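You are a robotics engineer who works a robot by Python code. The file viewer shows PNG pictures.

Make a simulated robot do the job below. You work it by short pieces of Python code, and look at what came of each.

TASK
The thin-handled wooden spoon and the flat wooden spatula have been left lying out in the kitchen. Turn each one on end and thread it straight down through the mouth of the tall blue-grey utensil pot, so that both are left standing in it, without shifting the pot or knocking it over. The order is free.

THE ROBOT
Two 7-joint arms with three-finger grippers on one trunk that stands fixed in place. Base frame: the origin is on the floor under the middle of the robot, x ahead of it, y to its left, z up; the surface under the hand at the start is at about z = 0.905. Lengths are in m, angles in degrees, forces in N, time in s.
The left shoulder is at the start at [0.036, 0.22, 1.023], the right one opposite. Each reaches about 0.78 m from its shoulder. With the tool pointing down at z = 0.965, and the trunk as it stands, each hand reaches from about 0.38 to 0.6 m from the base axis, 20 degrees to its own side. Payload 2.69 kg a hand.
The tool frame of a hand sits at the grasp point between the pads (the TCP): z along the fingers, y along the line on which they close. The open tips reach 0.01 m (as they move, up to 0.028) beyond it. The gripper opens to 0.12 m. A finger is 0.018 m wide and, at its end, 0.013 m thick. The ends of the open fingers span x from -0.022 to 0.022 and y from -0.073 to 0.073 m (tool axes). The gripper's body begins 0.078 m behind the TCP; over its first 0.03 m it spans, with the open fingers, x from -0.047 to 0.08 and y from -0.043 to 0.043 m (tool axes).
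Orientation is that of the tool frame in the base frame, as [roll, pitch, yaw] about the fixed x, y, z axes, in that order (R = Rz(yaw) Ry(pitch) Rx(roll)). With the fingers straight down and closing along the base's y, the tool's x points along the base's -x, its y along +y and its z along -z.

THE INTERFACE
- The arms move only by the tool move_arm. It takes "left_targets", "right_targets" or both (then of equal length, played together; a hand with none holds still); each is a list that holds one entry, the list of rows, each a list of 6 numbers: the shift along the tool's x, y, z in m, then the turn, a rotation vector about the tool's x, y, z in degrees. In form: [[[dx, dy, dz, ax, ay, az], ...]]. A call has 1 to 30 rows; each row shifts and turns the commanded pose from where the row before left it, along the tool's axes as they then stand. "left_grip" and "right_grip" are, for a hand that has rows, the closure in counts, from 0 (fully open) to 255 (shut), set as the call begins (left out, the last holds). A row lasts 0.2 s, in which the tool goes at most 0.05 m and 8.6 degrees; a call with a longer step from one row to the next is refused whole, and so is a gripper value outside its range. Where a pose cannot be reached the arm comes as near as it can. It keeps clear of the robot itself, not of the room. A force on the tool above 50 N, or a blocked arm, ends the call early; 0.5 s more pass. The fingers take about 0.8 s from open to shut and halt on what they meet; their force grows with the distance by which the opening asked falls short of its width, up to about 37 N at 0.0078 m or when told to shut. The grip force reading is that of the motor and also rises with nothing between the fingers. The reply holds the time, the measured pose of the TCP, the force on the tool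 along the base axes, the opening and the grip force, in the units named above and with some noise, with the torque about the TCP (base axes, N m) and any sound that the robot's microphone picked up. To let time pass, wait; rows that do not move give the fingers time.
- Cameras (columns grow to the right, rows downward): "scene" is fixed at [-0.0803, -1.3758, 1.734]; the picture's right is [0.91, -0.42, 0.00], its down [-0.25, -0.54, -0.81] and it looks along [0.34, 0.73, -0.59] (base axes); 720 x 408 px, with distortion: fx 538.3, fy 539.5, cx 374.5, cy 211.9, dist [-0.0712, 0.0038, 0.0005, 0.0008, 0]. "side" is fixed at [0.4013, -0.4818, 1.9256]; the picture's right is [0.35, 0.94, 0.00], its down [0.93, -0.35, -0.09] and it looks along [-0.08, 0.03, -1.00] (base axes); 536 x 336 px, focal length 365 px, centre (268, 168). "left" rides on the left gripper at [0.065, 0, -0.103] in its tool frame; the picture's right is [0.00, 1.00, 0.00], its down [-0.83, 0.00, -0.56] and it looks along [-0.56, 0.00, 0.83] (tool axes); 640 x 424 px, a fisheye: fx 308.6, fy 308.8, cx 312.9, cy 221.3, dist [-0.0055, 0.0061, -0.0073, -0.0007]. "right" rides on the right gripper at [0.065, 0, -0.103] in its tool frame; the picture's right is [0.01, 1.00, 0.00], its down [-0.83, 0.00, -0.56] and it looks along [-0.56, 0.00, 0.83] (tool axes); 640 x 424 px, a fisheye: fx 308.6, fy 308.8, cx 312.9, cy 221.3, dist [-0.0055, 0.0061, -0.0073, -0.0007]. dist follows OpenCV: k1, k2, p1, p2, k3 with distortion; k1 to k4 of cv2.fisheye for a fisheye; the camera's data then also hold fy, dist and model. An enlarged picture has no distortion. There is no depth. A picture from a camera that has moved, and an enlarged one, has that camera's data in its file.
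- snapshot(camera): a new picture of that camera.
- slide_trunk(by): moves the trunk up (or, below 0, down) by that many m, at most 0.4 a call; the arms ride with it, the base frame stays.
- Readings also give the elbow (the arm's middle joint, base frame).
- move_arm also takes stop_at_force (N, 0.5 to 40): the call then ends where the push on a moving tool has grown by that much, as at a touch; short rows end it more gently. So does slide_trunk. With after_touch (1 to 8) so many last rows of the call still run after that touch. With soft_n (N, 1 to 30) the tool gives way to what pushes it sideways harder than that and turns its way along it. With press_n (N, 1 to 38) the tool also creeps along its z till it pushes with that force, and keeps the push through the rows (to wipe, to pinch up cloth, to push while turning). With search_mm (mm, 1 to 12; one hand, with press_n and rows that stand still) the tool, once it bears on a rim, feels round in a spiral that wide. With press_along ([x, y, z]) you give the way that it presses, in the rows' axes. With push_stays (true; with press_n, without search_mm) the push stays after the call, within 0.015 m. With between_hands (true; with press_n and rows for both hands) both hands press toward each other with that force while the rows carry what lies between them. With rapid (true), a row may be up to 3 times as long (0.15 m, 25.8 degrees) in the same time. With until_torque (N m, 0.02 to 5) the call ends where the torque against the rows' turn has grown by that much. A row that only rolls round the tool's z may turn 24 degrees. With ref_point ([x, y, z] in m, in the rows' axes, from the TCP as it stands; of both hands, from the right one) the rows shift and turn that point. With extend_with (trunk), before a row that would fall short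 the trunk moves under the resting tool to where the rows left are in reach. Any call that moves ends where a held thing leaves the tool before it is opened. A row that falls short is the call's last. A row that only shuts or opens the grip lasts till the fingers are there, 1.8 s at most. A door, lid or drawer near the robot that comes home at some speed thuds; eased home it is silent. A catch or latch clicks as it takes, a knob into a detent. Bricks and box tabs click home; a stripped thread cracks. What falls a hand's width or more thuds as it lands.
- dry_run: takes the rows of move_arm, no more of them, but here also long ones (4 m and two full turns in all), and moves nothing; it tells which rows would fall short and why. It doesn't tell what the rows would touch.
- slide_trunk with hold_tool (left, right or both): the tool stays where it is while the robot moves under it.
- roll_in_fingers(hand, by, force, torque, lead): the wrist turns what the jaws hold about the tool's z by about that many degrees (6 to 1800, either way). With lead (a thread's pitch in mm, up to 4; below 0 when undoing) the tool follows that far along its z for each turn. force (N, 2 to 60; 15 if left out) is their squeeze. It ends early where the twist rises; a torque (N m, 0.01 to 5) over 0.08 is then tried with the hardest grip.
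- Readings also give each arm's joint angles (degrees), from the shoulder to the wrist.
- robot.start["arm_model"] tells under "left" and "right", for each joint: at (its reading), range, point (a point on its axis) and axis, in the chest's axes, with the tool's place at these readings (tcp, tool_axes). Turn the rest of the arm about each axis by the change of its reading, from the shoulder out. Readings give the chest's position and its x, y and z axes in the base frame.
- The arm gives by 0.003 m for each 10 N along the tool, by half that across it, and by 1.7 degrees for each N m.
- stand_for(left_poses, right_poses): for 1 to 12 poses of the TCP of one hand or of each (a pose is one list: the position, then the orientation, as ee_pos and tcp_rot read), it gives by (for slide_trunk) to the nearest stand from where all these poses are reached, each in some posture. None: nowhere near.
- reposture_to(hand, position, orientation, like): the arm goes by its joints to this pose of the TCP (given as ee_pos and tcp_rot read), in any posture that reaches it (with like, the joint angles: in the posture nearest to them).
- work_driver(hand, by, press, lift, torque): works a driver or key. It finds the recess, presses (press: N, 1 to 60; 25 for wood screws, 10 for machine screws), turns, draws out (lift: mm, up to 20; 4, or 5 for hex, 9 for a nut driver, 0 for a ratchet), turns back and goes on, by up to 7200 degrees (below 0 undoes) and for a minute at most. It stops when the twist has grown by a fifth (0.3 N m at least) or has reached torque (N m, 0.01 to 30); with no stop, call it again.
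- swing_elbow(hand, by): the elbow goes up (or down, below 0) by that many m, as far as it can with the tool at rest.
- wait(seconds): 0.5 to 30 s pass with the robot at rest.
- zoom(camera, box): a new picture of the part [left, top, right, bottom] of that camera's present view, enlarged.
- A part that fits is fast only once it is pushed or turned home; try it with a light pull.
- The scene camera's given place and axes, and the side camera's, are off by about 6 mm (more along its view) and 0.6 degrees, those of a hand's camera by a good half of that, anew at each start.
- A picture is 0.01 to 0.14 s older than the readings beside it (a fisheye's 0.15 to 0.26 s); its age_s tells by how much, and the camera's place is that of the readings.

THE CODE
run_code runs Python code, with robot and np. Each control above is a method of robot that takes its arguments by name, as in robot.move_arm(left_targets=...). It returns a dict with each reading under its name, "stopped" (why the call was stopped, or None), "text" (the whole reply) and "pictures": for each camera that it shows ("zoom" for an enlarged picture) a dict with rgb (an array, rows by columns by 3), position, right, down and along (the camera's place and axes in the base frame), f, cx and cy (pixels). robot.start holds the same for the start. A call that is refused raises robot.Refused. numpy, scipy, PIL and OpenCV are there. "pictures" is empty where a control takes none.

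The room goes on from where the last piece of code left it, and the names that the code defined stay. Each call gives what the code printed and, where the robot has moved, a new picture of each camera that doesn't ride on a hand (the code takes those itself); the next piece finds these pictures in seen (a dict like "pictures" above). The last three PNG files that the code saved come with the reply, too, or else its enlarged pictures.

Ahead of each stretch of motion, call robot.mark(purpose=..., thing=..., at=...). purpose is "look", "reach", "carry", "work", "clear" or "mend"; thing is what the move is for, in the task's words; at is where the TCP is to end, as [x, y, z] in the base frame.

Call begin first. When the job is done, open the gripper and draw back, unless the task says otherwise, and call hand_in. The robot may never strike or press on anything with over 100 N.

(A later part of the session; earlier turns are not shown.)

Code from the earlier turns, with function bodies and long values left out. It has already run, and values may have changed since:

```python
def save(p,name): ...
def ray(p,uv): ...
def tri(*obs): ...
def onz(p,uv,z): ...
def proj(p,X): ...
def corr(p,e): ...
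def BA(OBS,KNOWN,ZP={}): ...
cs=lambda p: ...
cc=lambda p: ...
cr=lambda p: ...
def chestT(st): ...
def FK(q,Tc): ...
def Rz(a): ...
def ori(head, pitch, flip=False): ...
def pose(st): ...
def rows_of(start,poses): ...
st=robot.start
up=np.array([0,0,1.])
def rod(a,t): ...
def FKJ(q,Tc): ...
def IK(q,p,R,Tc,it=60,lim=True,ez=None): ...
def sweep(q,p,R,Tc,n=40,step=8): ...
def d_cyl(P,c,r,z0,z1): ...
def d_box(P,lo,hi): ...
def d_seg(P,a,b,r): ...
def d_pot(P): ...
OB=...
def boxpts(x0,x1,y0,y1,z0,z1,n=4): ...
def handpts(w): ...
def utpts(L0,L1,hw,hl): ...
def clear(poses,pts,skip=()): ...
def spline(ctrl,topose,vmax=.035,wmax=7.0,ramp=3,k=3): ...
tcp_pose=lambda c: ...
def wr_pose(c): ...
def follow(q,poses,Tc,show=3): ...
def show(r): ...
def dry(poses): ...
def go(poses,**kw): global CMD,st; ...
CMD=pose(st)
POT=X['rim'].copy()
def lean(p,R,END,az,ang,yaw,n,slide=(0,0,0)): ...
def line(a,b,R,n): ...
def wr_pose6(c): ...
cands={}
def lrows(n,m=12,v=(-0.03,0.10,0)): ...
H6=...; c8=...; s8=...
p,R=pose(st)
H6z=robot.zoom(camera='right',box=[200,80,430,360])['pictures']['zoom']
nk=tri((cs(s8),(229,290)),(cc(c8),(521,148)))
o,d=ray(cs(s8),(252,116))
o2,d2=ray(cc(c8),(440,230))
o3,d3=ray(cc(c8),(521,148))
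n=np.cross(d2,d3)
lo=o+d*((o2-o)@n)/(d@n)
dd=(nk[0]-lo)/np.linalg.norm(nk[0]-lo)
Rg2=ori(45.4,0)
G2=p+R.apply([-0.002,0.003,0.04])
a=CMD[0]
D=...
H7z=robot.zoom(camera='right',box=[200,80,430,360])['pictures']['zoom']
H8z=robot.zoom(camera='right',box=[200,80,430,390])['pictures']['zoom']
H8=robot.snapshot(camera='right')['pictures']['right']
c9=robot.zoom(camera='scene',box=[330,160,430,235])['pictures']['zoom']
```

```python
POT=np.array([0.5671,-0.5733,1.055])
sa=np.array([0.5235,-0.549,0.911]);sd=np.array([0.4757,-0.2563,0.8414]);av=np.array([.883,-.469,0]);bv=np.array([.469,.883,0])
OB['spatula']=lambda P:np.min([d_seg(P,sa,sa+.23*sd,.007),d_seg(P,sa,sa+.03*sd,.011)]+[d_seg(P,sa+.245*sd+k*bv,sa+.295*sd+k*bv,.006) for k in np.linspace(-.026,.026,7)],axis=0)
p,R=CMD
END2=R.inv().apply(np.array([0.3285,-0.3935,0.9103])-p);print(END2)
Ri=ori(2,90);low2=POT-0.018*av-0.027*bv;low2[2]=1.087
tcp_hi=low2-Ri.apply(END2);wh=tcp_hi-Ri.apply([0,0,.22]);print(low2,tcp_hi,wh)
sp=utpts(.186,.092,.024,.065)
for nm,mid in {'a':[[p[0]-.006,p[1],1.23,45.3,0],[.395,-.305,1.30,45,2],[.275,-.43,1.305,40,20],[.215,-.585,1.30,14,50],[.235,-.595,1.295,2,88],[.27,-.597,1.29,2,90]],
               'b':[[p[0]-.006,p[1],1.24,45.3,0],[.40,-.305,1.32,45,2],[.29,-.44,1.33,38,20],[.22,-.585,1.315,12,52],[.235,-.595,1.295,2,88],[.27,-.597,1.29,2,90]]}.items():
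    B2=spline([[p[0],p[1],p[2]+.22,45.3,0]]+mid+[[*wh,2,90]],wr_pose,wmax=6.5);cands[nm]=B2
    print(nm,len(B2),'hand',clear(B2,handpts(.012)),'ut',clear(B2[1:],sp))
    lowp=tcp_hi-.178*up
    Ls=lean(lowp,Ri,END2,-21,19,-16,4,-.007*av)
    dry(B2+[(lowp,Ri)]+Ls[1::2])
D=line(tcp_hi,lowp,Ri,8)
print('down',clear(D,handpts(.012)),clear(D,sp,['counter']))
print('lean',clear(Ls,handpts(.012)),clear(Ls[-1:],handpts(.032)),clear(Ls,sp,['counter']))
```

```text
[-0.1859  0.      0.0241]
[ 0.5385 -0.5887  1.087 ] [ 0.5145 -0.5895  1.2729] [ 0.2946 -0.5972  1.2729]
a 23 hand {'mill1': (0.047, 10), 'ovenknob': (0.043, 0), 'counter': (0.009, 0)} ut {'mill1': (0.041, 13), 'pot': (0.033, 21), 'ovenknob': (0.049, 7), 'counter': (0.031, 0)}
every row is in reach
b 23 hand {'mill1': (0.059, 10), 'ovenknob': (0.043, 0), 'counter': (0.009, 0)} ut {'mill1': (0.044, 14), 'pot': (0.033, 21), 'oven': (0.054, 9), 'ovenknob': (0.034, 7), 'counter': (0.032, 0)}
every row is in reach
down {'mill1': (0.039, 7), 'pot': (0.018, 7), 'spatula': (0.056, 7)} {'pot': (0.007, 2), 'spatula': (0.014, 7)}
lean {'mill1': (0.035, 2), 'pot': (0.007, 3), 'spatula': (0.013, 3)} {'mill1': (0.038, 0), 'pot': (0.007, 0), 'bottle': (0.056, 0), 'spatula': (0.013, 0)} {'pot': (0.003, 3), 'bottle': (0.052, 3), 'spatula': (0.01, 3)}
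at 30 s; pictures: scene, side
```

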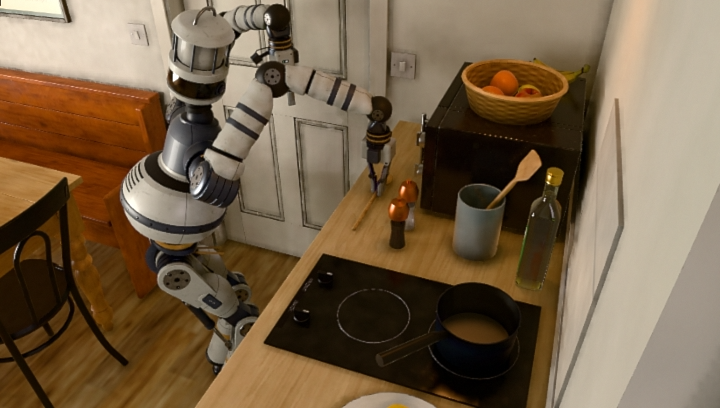

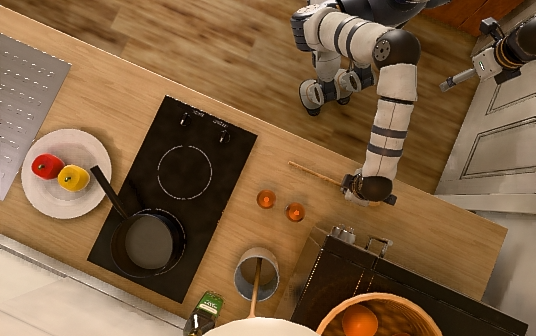

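```python
low2=POT-0.014*av-0.025*bv;low2[2]=1.087
tcp_hi=low2-Ri.apply(END2);wh=tcp_hi-Ri.apply([0,0,.22])
mid=[[p[0]-.006,p[1],1.23,45.3,0],[.395,-.305,1.30,45,2],[.275,-.43,1.305,40,20],[.215,-.585,1.30,14,50],[.235,-.595,1.295,2,88],[.27,-.597,1.29,2,90]]
B2=spline([[p[0],p[1],p[2]+.22,45.3,0]]+mid+[[*wh,2,90]],wr_pose,wmax=6.5)
tx=robot.dry_run(right_targets=[rows_of(CMD,B2)])['text'];print(tx)
if tx.startswith('every'):
    robot.mark(purpose='carry',thing='thin-handled wooden spoon',at=[float(v) for v in tcp_hi-0.178*up])
    r=go(B2)
    H9=robot.snapshot(camera='right')['pictures']['right'];save(H9,'h9.png')
    c10=robot.zoom(camera='scene',box=[380,30,600,270])['pictures']['zoom'];save(c10,'c10.png')
    s10=robot.zoom(camera='side',box=[180,200,340,330])['pictures']['zoom'];save(s10,'s10.png')
    p,R=CMD;tip=p+R.apply(END2);print('tip',tip,proj(cc(c10),tip),proj(cs(s10),tip))
```

```text
every row is in reach
stopped: None
  time_s 35.1
  right_ee_pos [0.5175, -0.5894, 1.2751]
  right_tcp_rot [66.2, -89.8, 115.9]
  right_force [-0.1, -1.2, 0.5]
  right_wrist_torque [0.01, 0.01, -0.02]
  right_grip_width 0.01
  right_grasp_force 37.1
  right_joint angles [155.3, 19.8, -87.0, 55.0, 132.3, -79.8, 99.2]
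  right_elbow [0.2235, -0.3453, 1.2101]
  chest position [0.0182, 0.0, 1.0297]
{"right joints allow a turn about the tool's z of": [80.0, -280.0]}
 err [-0.0014  0.0002  0.0022] 0.22360677504514895
tip [ 0.5419 -0.5891  1.0892] [[336.1012 275.2421]] [[231.0965 190.1121]]
at 35 s; pictures: scene, side, h9.png, c10.png, s10.png
```

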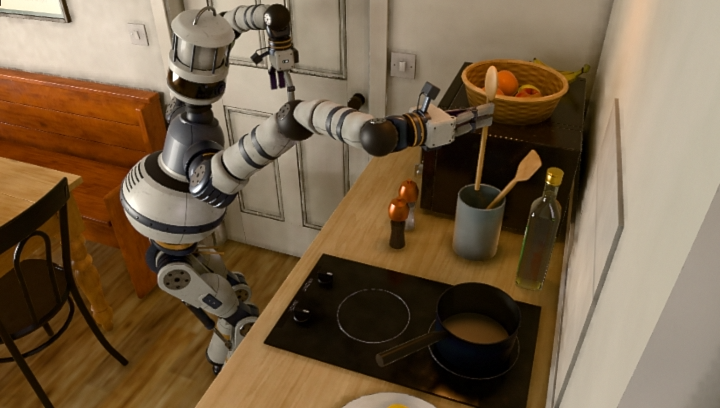

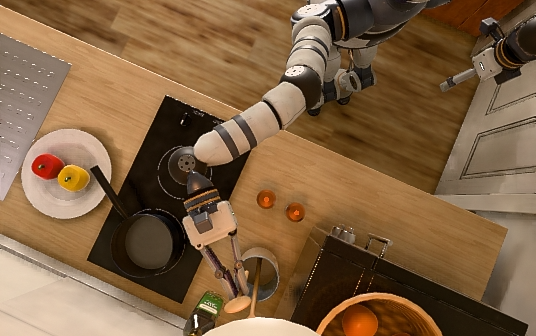

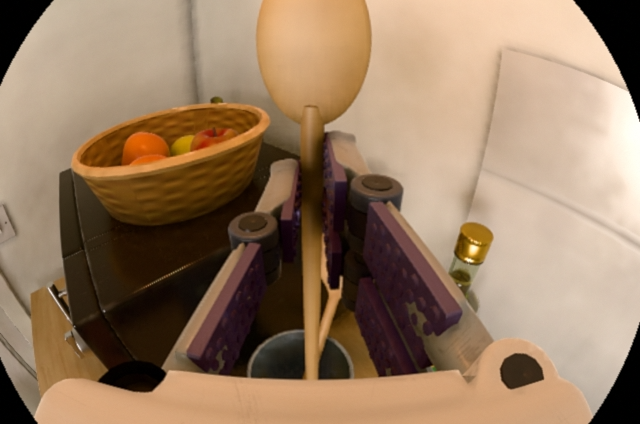

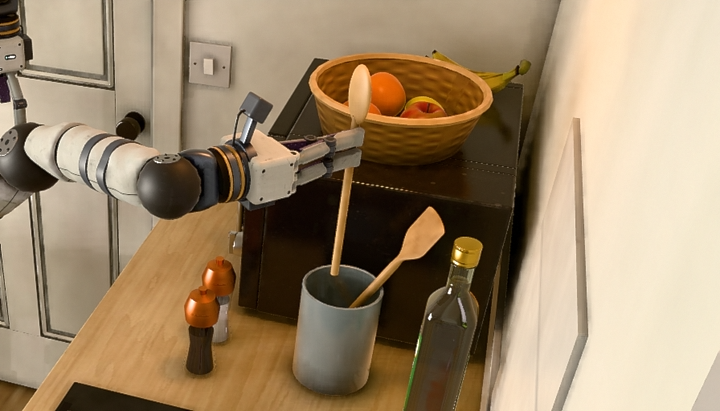

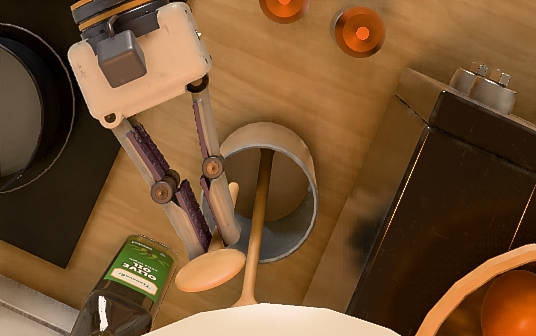

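```python
tp=tri((cc(c10),(334.5,274)),(cs(s10),(234,187)));print(tp)
END2=R.inv().apply(np.r_[tp[0][:2],tip[2]]-p);print(END2)
a=CMD[0].copy();b=np.r_[low2[:2],0.924]-Ri.apply(END2);print(a,b)
D=line(a,b,Ri,9);dry(D)
r=go(D)
if not r['stopped'] and np.linalg.norm(r['right_force'])<2.5:
    a=CMD[0].copy()
    r=go([(a-up*d,Ri) for d in (0.004,0.008,0.011,0.013,0.0145,0.016,0.0175,0.019,0.0205,0.022)],stop_at_force=2.0)
H5=robot.snapshot(camera='right')['pictures']['right'];save(H5,'h5.png')
c7=robot.zoom(camera='scene',box=[400,130,580,270])['pictures']['zoom'];save(c7,'c7.png')
s7=robot.zoom(camera='side',box=[180,200,340,320])['pictures']['zoom'];save(s7,'s7.png')
```

```text
(array([ 0.5407, -0.5861,  1.0895]), [0.0006, 0.0006])
[-0.1859 -0.003   0.0231]
[ 0.5175 -0.5894  1.2751] [ 0.5201 -0.5926  1.1099]
every row is in reach
stopped: None
  time_s 37.4
  right_ee_pos [0.5205, -0.5921, 1.109]
  right_tcp_rot [-155.7, -89.8, -22.3]
  right_force [0.8, 0.0, 0.1]
  right_wrist_torque [-0.01, 0.0, 0.0]
  right_grip_width 0.01
  right_grasp_force 36.6
  right_joint angles [143.4, 18.2, -74.8, 78.5, 142.2, -88.7, 74.2]
  right_elbow [0.264, -0.3365, 1.1657]
  chest position [0.0184, 0.0, 1.0291]
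{"right joints allow a turn about the tool's z of": [110.0, -260.0]}
 err [ 0.0004  0.0005 -0.0009] 0.19999999999999102
stopped: stopped in row 8 (right hand): the force on the tool changed by as much as was asked; the commanded pose now lies on the row's line, as far along as the tool got
  time_s 39.6
  right_ee_pos [0.5205, -0.591, 1.0928]
  right_tcp_rot [-133.2, -90.0, -45.0]
  right_force [-0.4, 0.1, 0.7]
  right_wrist_torque [-0.03, -0.03, 0.03]
  right_grip_width 0.01
  right_grasp_force 36.5
  right_joint angles [144.5, 19.3, -71.0, 79.5, 140.2, -87.6, 70.1]
  right_elbow [0.2577, -0.3447, 1.1667]
  chest position [0.0182, 0.0, 1.0294]
{"right joints allow a turn about the tool's z of": [110.0, -260.0], 'stopped in row 8 (right hand)': "the force on the tool changed by as much as was asked; the commanded pose now lies on the row's line, as far along as the tool got"}
 err [0.     0.0011 0.0058] 0.1999999999999746
at 40 s; pictures: scene, side, h5.png, c7.png, s7.png
```

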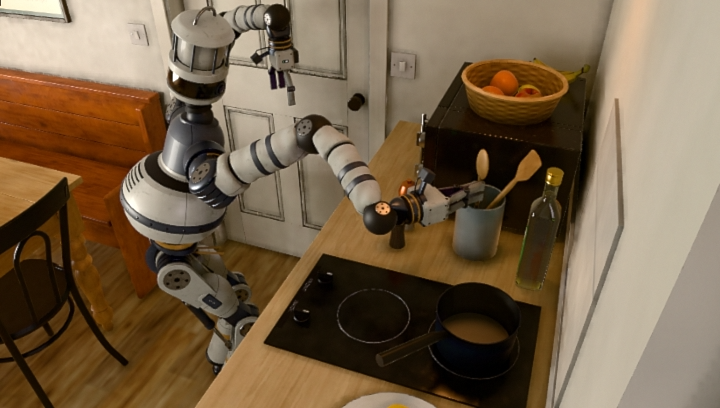

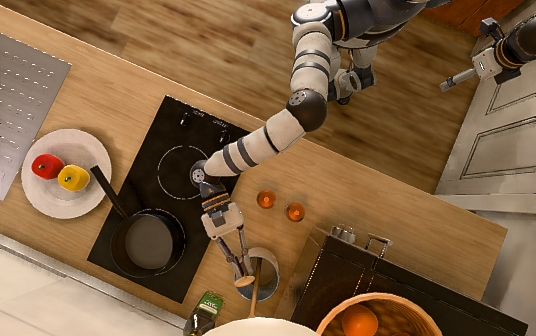

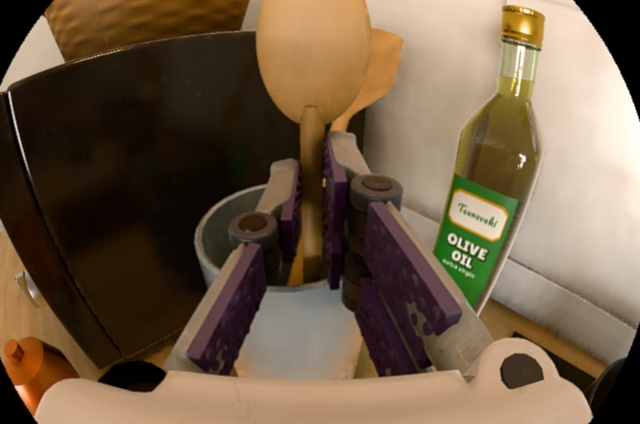

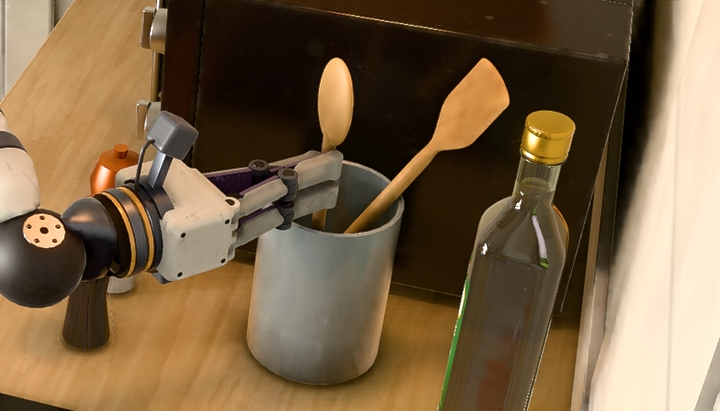

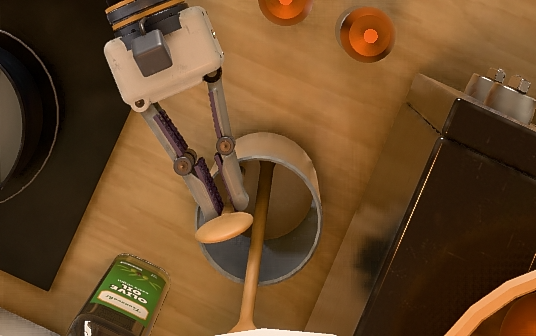

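```python
p,R=CMD;tip=p+R.apply(END2);print(tip,(tip-POT)@av,(tip-POT)@bv)
def handpts2(w):
    return np.vstack([handpts(w),boxpts(-.022,.022,w/2,w/2+.016,-.078,.028,12),boxpts(-.009,.009,-w/2-.016,-w/2,-.078,.028,12),boxpts(-.047,-.04,-.043,.043,-.108,-.078,10)])
spl=np.array([END2+(np.array([0,0,.024])-END2)*s for s in np.linspace(0,1.2,60)])
for ang in (16,18,20):
  for yaw in (-8,-16):
    Ls=lean(p,R,END2,-20,ang,yaw,8,-.012*av-.001*bv+.002*up);Ls=[(a+up*0.0015,b) for a,b in Ls]
    print(ang,yaw,clear(Ls,handpts2(.011)),'open',clear(Ls[-1:],handpts2(.03)),'axis',clear(Ls,spl,['counter']))
```

```text
[ 0.5435 -0.5872  0.9069] -0.014320437988652398 -0.023391404929661033
16 -8 {'mill1': (0.04, 1), 'pot': (0.01, 6), 'spatula': (0.024, 7)} open {'mill1': (0.046, 0), 'pot': (0.01, 0), 'bottle': (0.059, 0), 'spatula': (0.024, 0)} axis {'pot': (0.014, 7), 'spatula': (0.016, 6)}
16 -16 {'mill1': (0.029, 5), 'pot': (0.011, 7), 'spatula': (0.022, 7)} open {'mill1': (0.03, 0), 'pot': (0.011, 0), 'spatula': (0.023, 0)} axis {'pot': (0.014, 7), 'spatula': (0.016, 6)}
18 -8 {'mill1': (0.04, 0), 'pot': (0.008, 7), 'spatula': (0.018, 7)} open {'mill1': (0.051, 0), 'pot': (0.008, 0), 'bottle': (0.056, 0), 'spatula': (0.018, 0)} axis {'pot': (0.014, 7), 'spatula': (0.016, 7)}
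18 -16 {'mill1': (0.033, 5), 'pot': (0.009, 7), 'spatula': (0.017, 7)} open {'mill1': (0.035, 0), 'pot': (0.009, 0), 'bottle': (0.057, 0), 'spatula': (0.017, 0)} axis {'pot': (0.014, 7), 'spatula': (0.016, 7)}
20 -8 {'mill1': (0.04, 0), 'pot': (0.006, 7), 'spatula': (0.012, 7)} open {'mill1': (0.055, 0), 'pot': (0.006, 0), 'bottle': (0.053, 0), 'spatula': (0.012, 0)} axis {'pot': (0.014, 7), 'spatula': (0.015, 7)}
20 -16 {'mill1': (0.036, 4), 'pot': (0.007, 7), 'spatula': (0.011, 7)} open {'mill1': (0.041, 0), 'pot': (0.007, 0), 'bottle': (0.054, 0), 'spatula': (0.011, 0)} axis {'pot': (0.014, 7), 'spatula': (0.015, 7)}
at 40 s; pictures: none, as the robot has not moved
```

```python
Ls=lean(p,R,END2,-21,18,-11,7,-.012*av-.001*bv+.002*up);Ls=[(a+up*0.002,b) for a,b in Ls]
tx=robot.dry_run(right_targets=[rows_of(CMD,Ls)])['text'];print(tx)
if tx.startswith('every'):
    robot.mark(purpose='carry',thing='thin-handled wooden spoon',at=[float(v) for v in Ls[-1][0]])
    r=go(Ls)
    if not r['stopped'] and np.linalg.norm(r['right_force'])<3:
        robot.mark(purpose='clear',thing='thin-handled wooden spoon',at=[float(v) for v in CMD[0]])
        r=go([CMD]*2,right_grip=185)
    H5=robot.snapshot(camera='right')['pictures']['right'];save(H5,'h5.png')
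    c7=robot.zoom(camera='scene',box=[400,130,580,270])['pictures']['zoom'];save(c7,'c7.png')
    s7=robot.zoom(camera='side',box=[180,200,340,330])['pictures']['zoom'];save(s7,'s7.png')
```

```text
every row is in reach
stopped: None
  time_s 41.3
  right_ee_pos [0.564, -0.6031, 1.0958]
  right_tcp_rot [-168.9, -72.3, -20.3]
  right_force [-0.7, -0.3, 0.1]
  right_wrist_torque [0.0, -0.01, -0.03]
  right_grip_width 0.01
  right_grasp_force 37.0
  right_joint angles [143.1, 13.5, -76.7, 68.8, 125.4, -66.9, 94.5]
  right_elbow [0.2688, -0.3155, 1.1713]
  chest position [0.0184, 0.0, 1.0294]
{"right joints allow a turn about the tool's z of": [80.0, -290.0]}
 err [ 0.0002 -0.0003  0.0013] 0.37036618004170113
stopped: None
  time_s 42.3
  right_ee_pos [0.564, -0.6031, 1.0958]
  right_tcp_rot [-168.8, -72.3, -20.4]
  right_force [0.6, -0.1, -0.5]
  right_wrist_torque [0.02, -0.01, 0.0]
  right_grip_width 0.0326
  right_grasp_force 0.0
  right_joint angles [143.1, 13.5, -76.6, 68.8, 125.4, -66.9, 94.5]
  right_elbow [0.2688, -0.3155, 1.1713]
  chest position [0.0182, 0.0, 1.0294]
{'left_mean force': [0.07, -0.3, 0.18], 'right_mean force': [0.08, 0.08, -0.07], "right joints allow a turn about the tool's z of": [80.0, -290.0]}
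 err [0. 0. 0.] 0.030769630161591892
at 42 s; pictures: scene, side, h5.png, c7.png, s7.png
```

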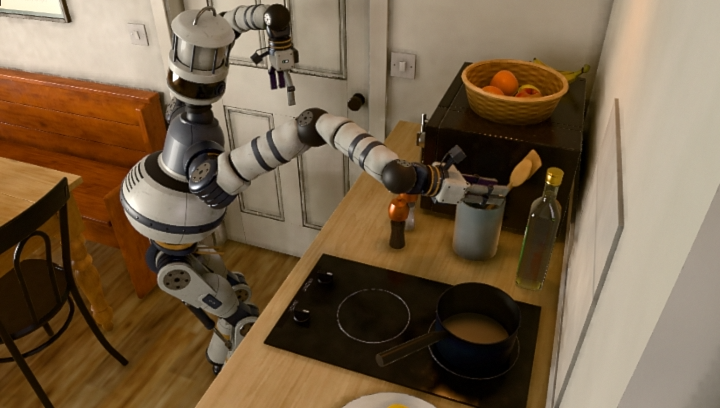

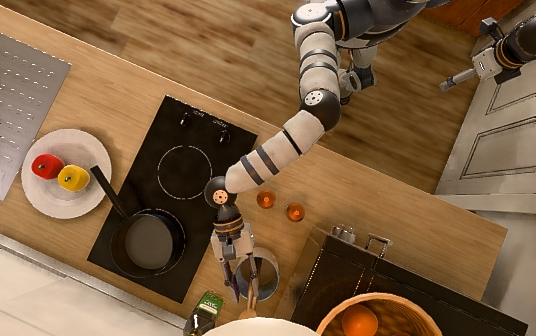

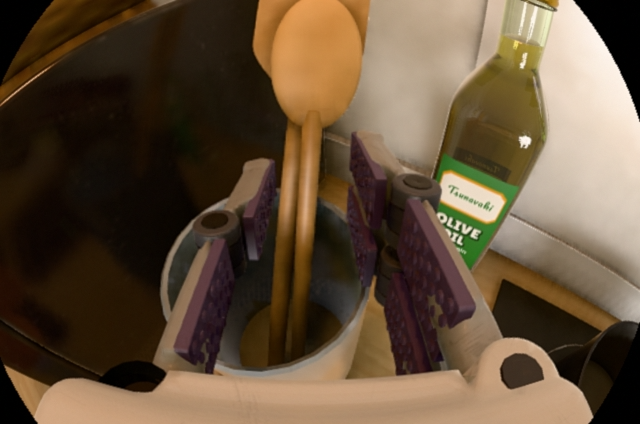

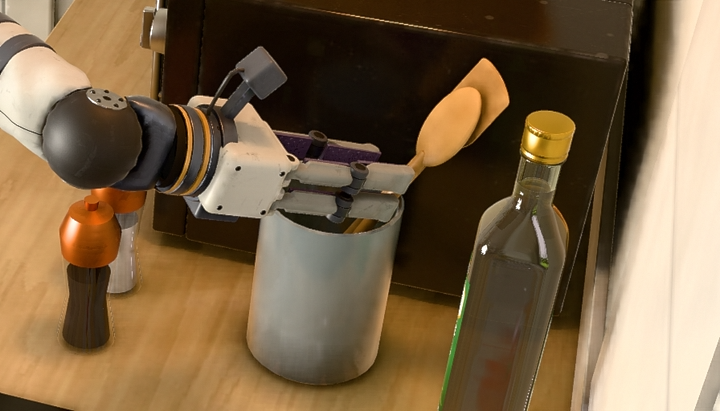

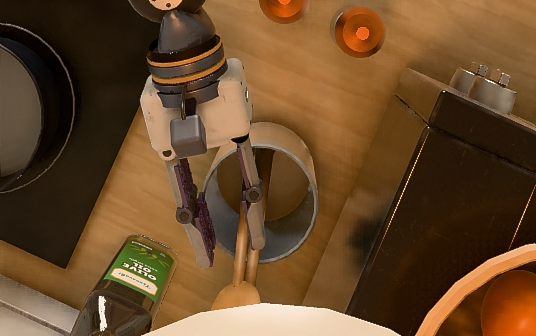

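```python
p,R=CMD
end=p+np.array([-0.11,0.015,0.095])
Cc=line(p,end,R,7)
print(clear(Cc,handpts2(.033)),clear(Cc,handpts2(.07)),clear(Cc[1:],handpts2(.12)))
tx=robot.dry_run(right_targets=[rows_of(CMD,Cc)])['text'];print(tx)
ok=min(v[0] for wdt,c in ((.033,Cc),(.07,Cc),(.12,Cc[1:])) for v in clear(c,handpts2(wdt)).values())>0.01
if tx.startswith('every') and ok:
    robot.mark(purpose='clear',thing='thin-handled wooden spoon',at=[float(v) for v in end])
    r=go(Cc,right_grip=0)
    H5=robot.snapshot(camera='right')['pictures']['right'];save(H5,'h5.png')
    c11=robot.zoom(camera='scene',box=[410,150,600,300])['pictures']['zoom'];save(c11,'c11.png')
    s11=robot.zoom(camera='side',box=[200,220,330,320])['pictures']['zoom'];save(s11,'s11.png')
```

```text
{'mill1': (0.047, 0), 'pot': (0.015, 0), 'bottle': (0.055, 0), 'spatula': (0.026, 0)} {'mill1': (0.047, 0), 'pot': (0.018, 0), 'oven': (0.058, 0), 'bottle': (0.039, 0), 'spatula': (0.032, 0)} {'mill1': (0.053, 0), 'pot': (0.044, 0), 'oven': (0.047, 0), 'bottle': (0.028, 0)}
every row is in reach
stopped: None
  time_s 44.1
  right_ee_pos [0.4537, -0.5897, 1.1902]
  right_tcp_rot [-168.7, -72.2, -20.5]
  right_force [0.3, 0.6, -0.1]
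  right_wrist_torque [-0.04, 0.0, -0.01]
  right_grip_width 0.1199
  right_grasp_force 0.1
  right_joint angles [158.4, 8.1, -89.2, 81.6, 113.4, -81.0, 96.1]
  right_elbow [0.2259, -0.287, 1.2376]
  chest position [0.0184, 0.0, 1.029]
{"right joints allow a turn about the tool's z of": [80.0, -300.0]}
 err [-0.0003 -0.0016 -0.0006] 0.10465216804542463
at 44 s; pictures: scene, side, h5.png, c11.png, s11.png
```

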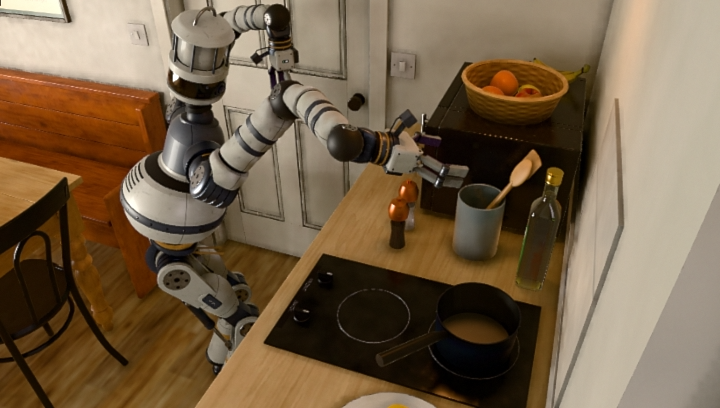

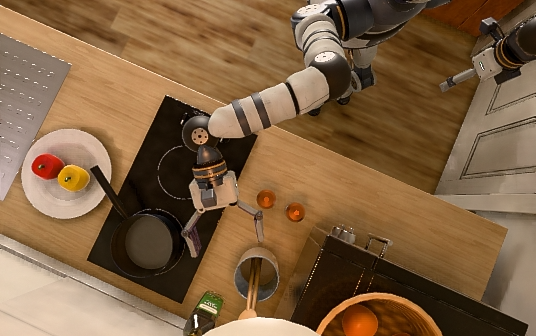

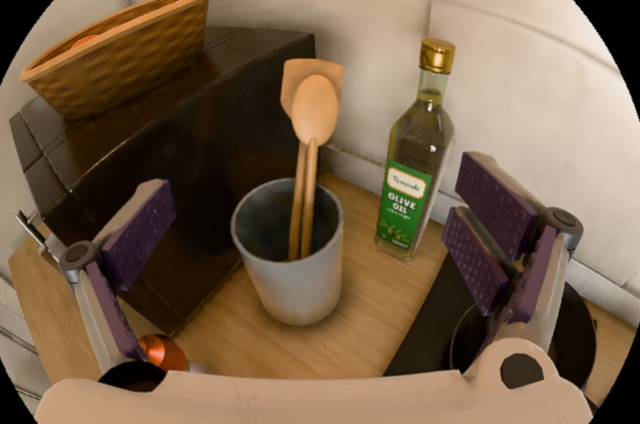

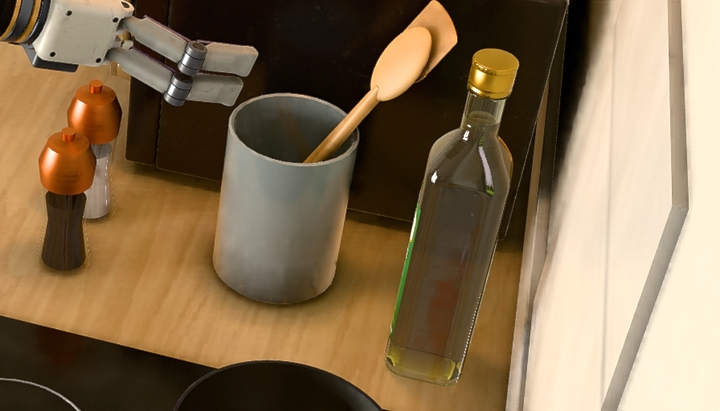

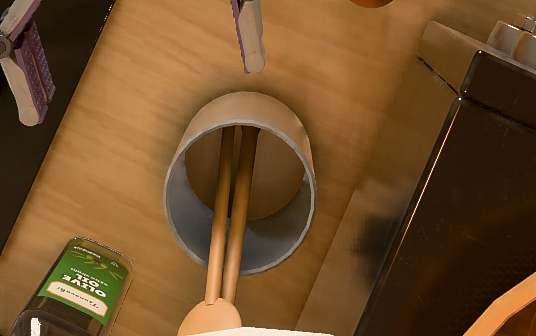

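```python
c12=robot.zoom(camera='scene',box=[400,130,580,270])['pictures']['zoom']
def cen(z):
    a=z['rgb'][45:150,420:515].astype(float);m=a[...,0]>140;return np.argwhere(m).mean(0),m.sum()
print(cen(c7),cen(c12))
nk=tri((cs(s11),(212,303)),(cc(c11),(376,91)))[0];rc=onz(cs(s11),(216,268),1.058);dd=(nk-rc)/np.linalg.norm(nk-rc)
print('spoon neck',nk,'tilt',np.degrees(np.arccos((nk[2]-0.912)/0.218)))
save(robot.zoom(camera='side',box=[140,110,280,210])['pictures']['zoom'],'k.png')
```

```text
(array([63.9442, 44.4893]), np.int64(4392)) (array([64.0253, 44.6095]), np.int64(4435))
spoon neck [ 0.6159 -0.61    1.0999] tilt 30.470095932027462
at 44 s; pictures: k.png
```

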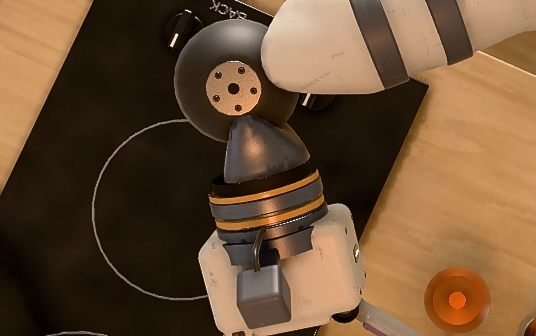

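Request:
hand_in()

```text
Handed in.
```

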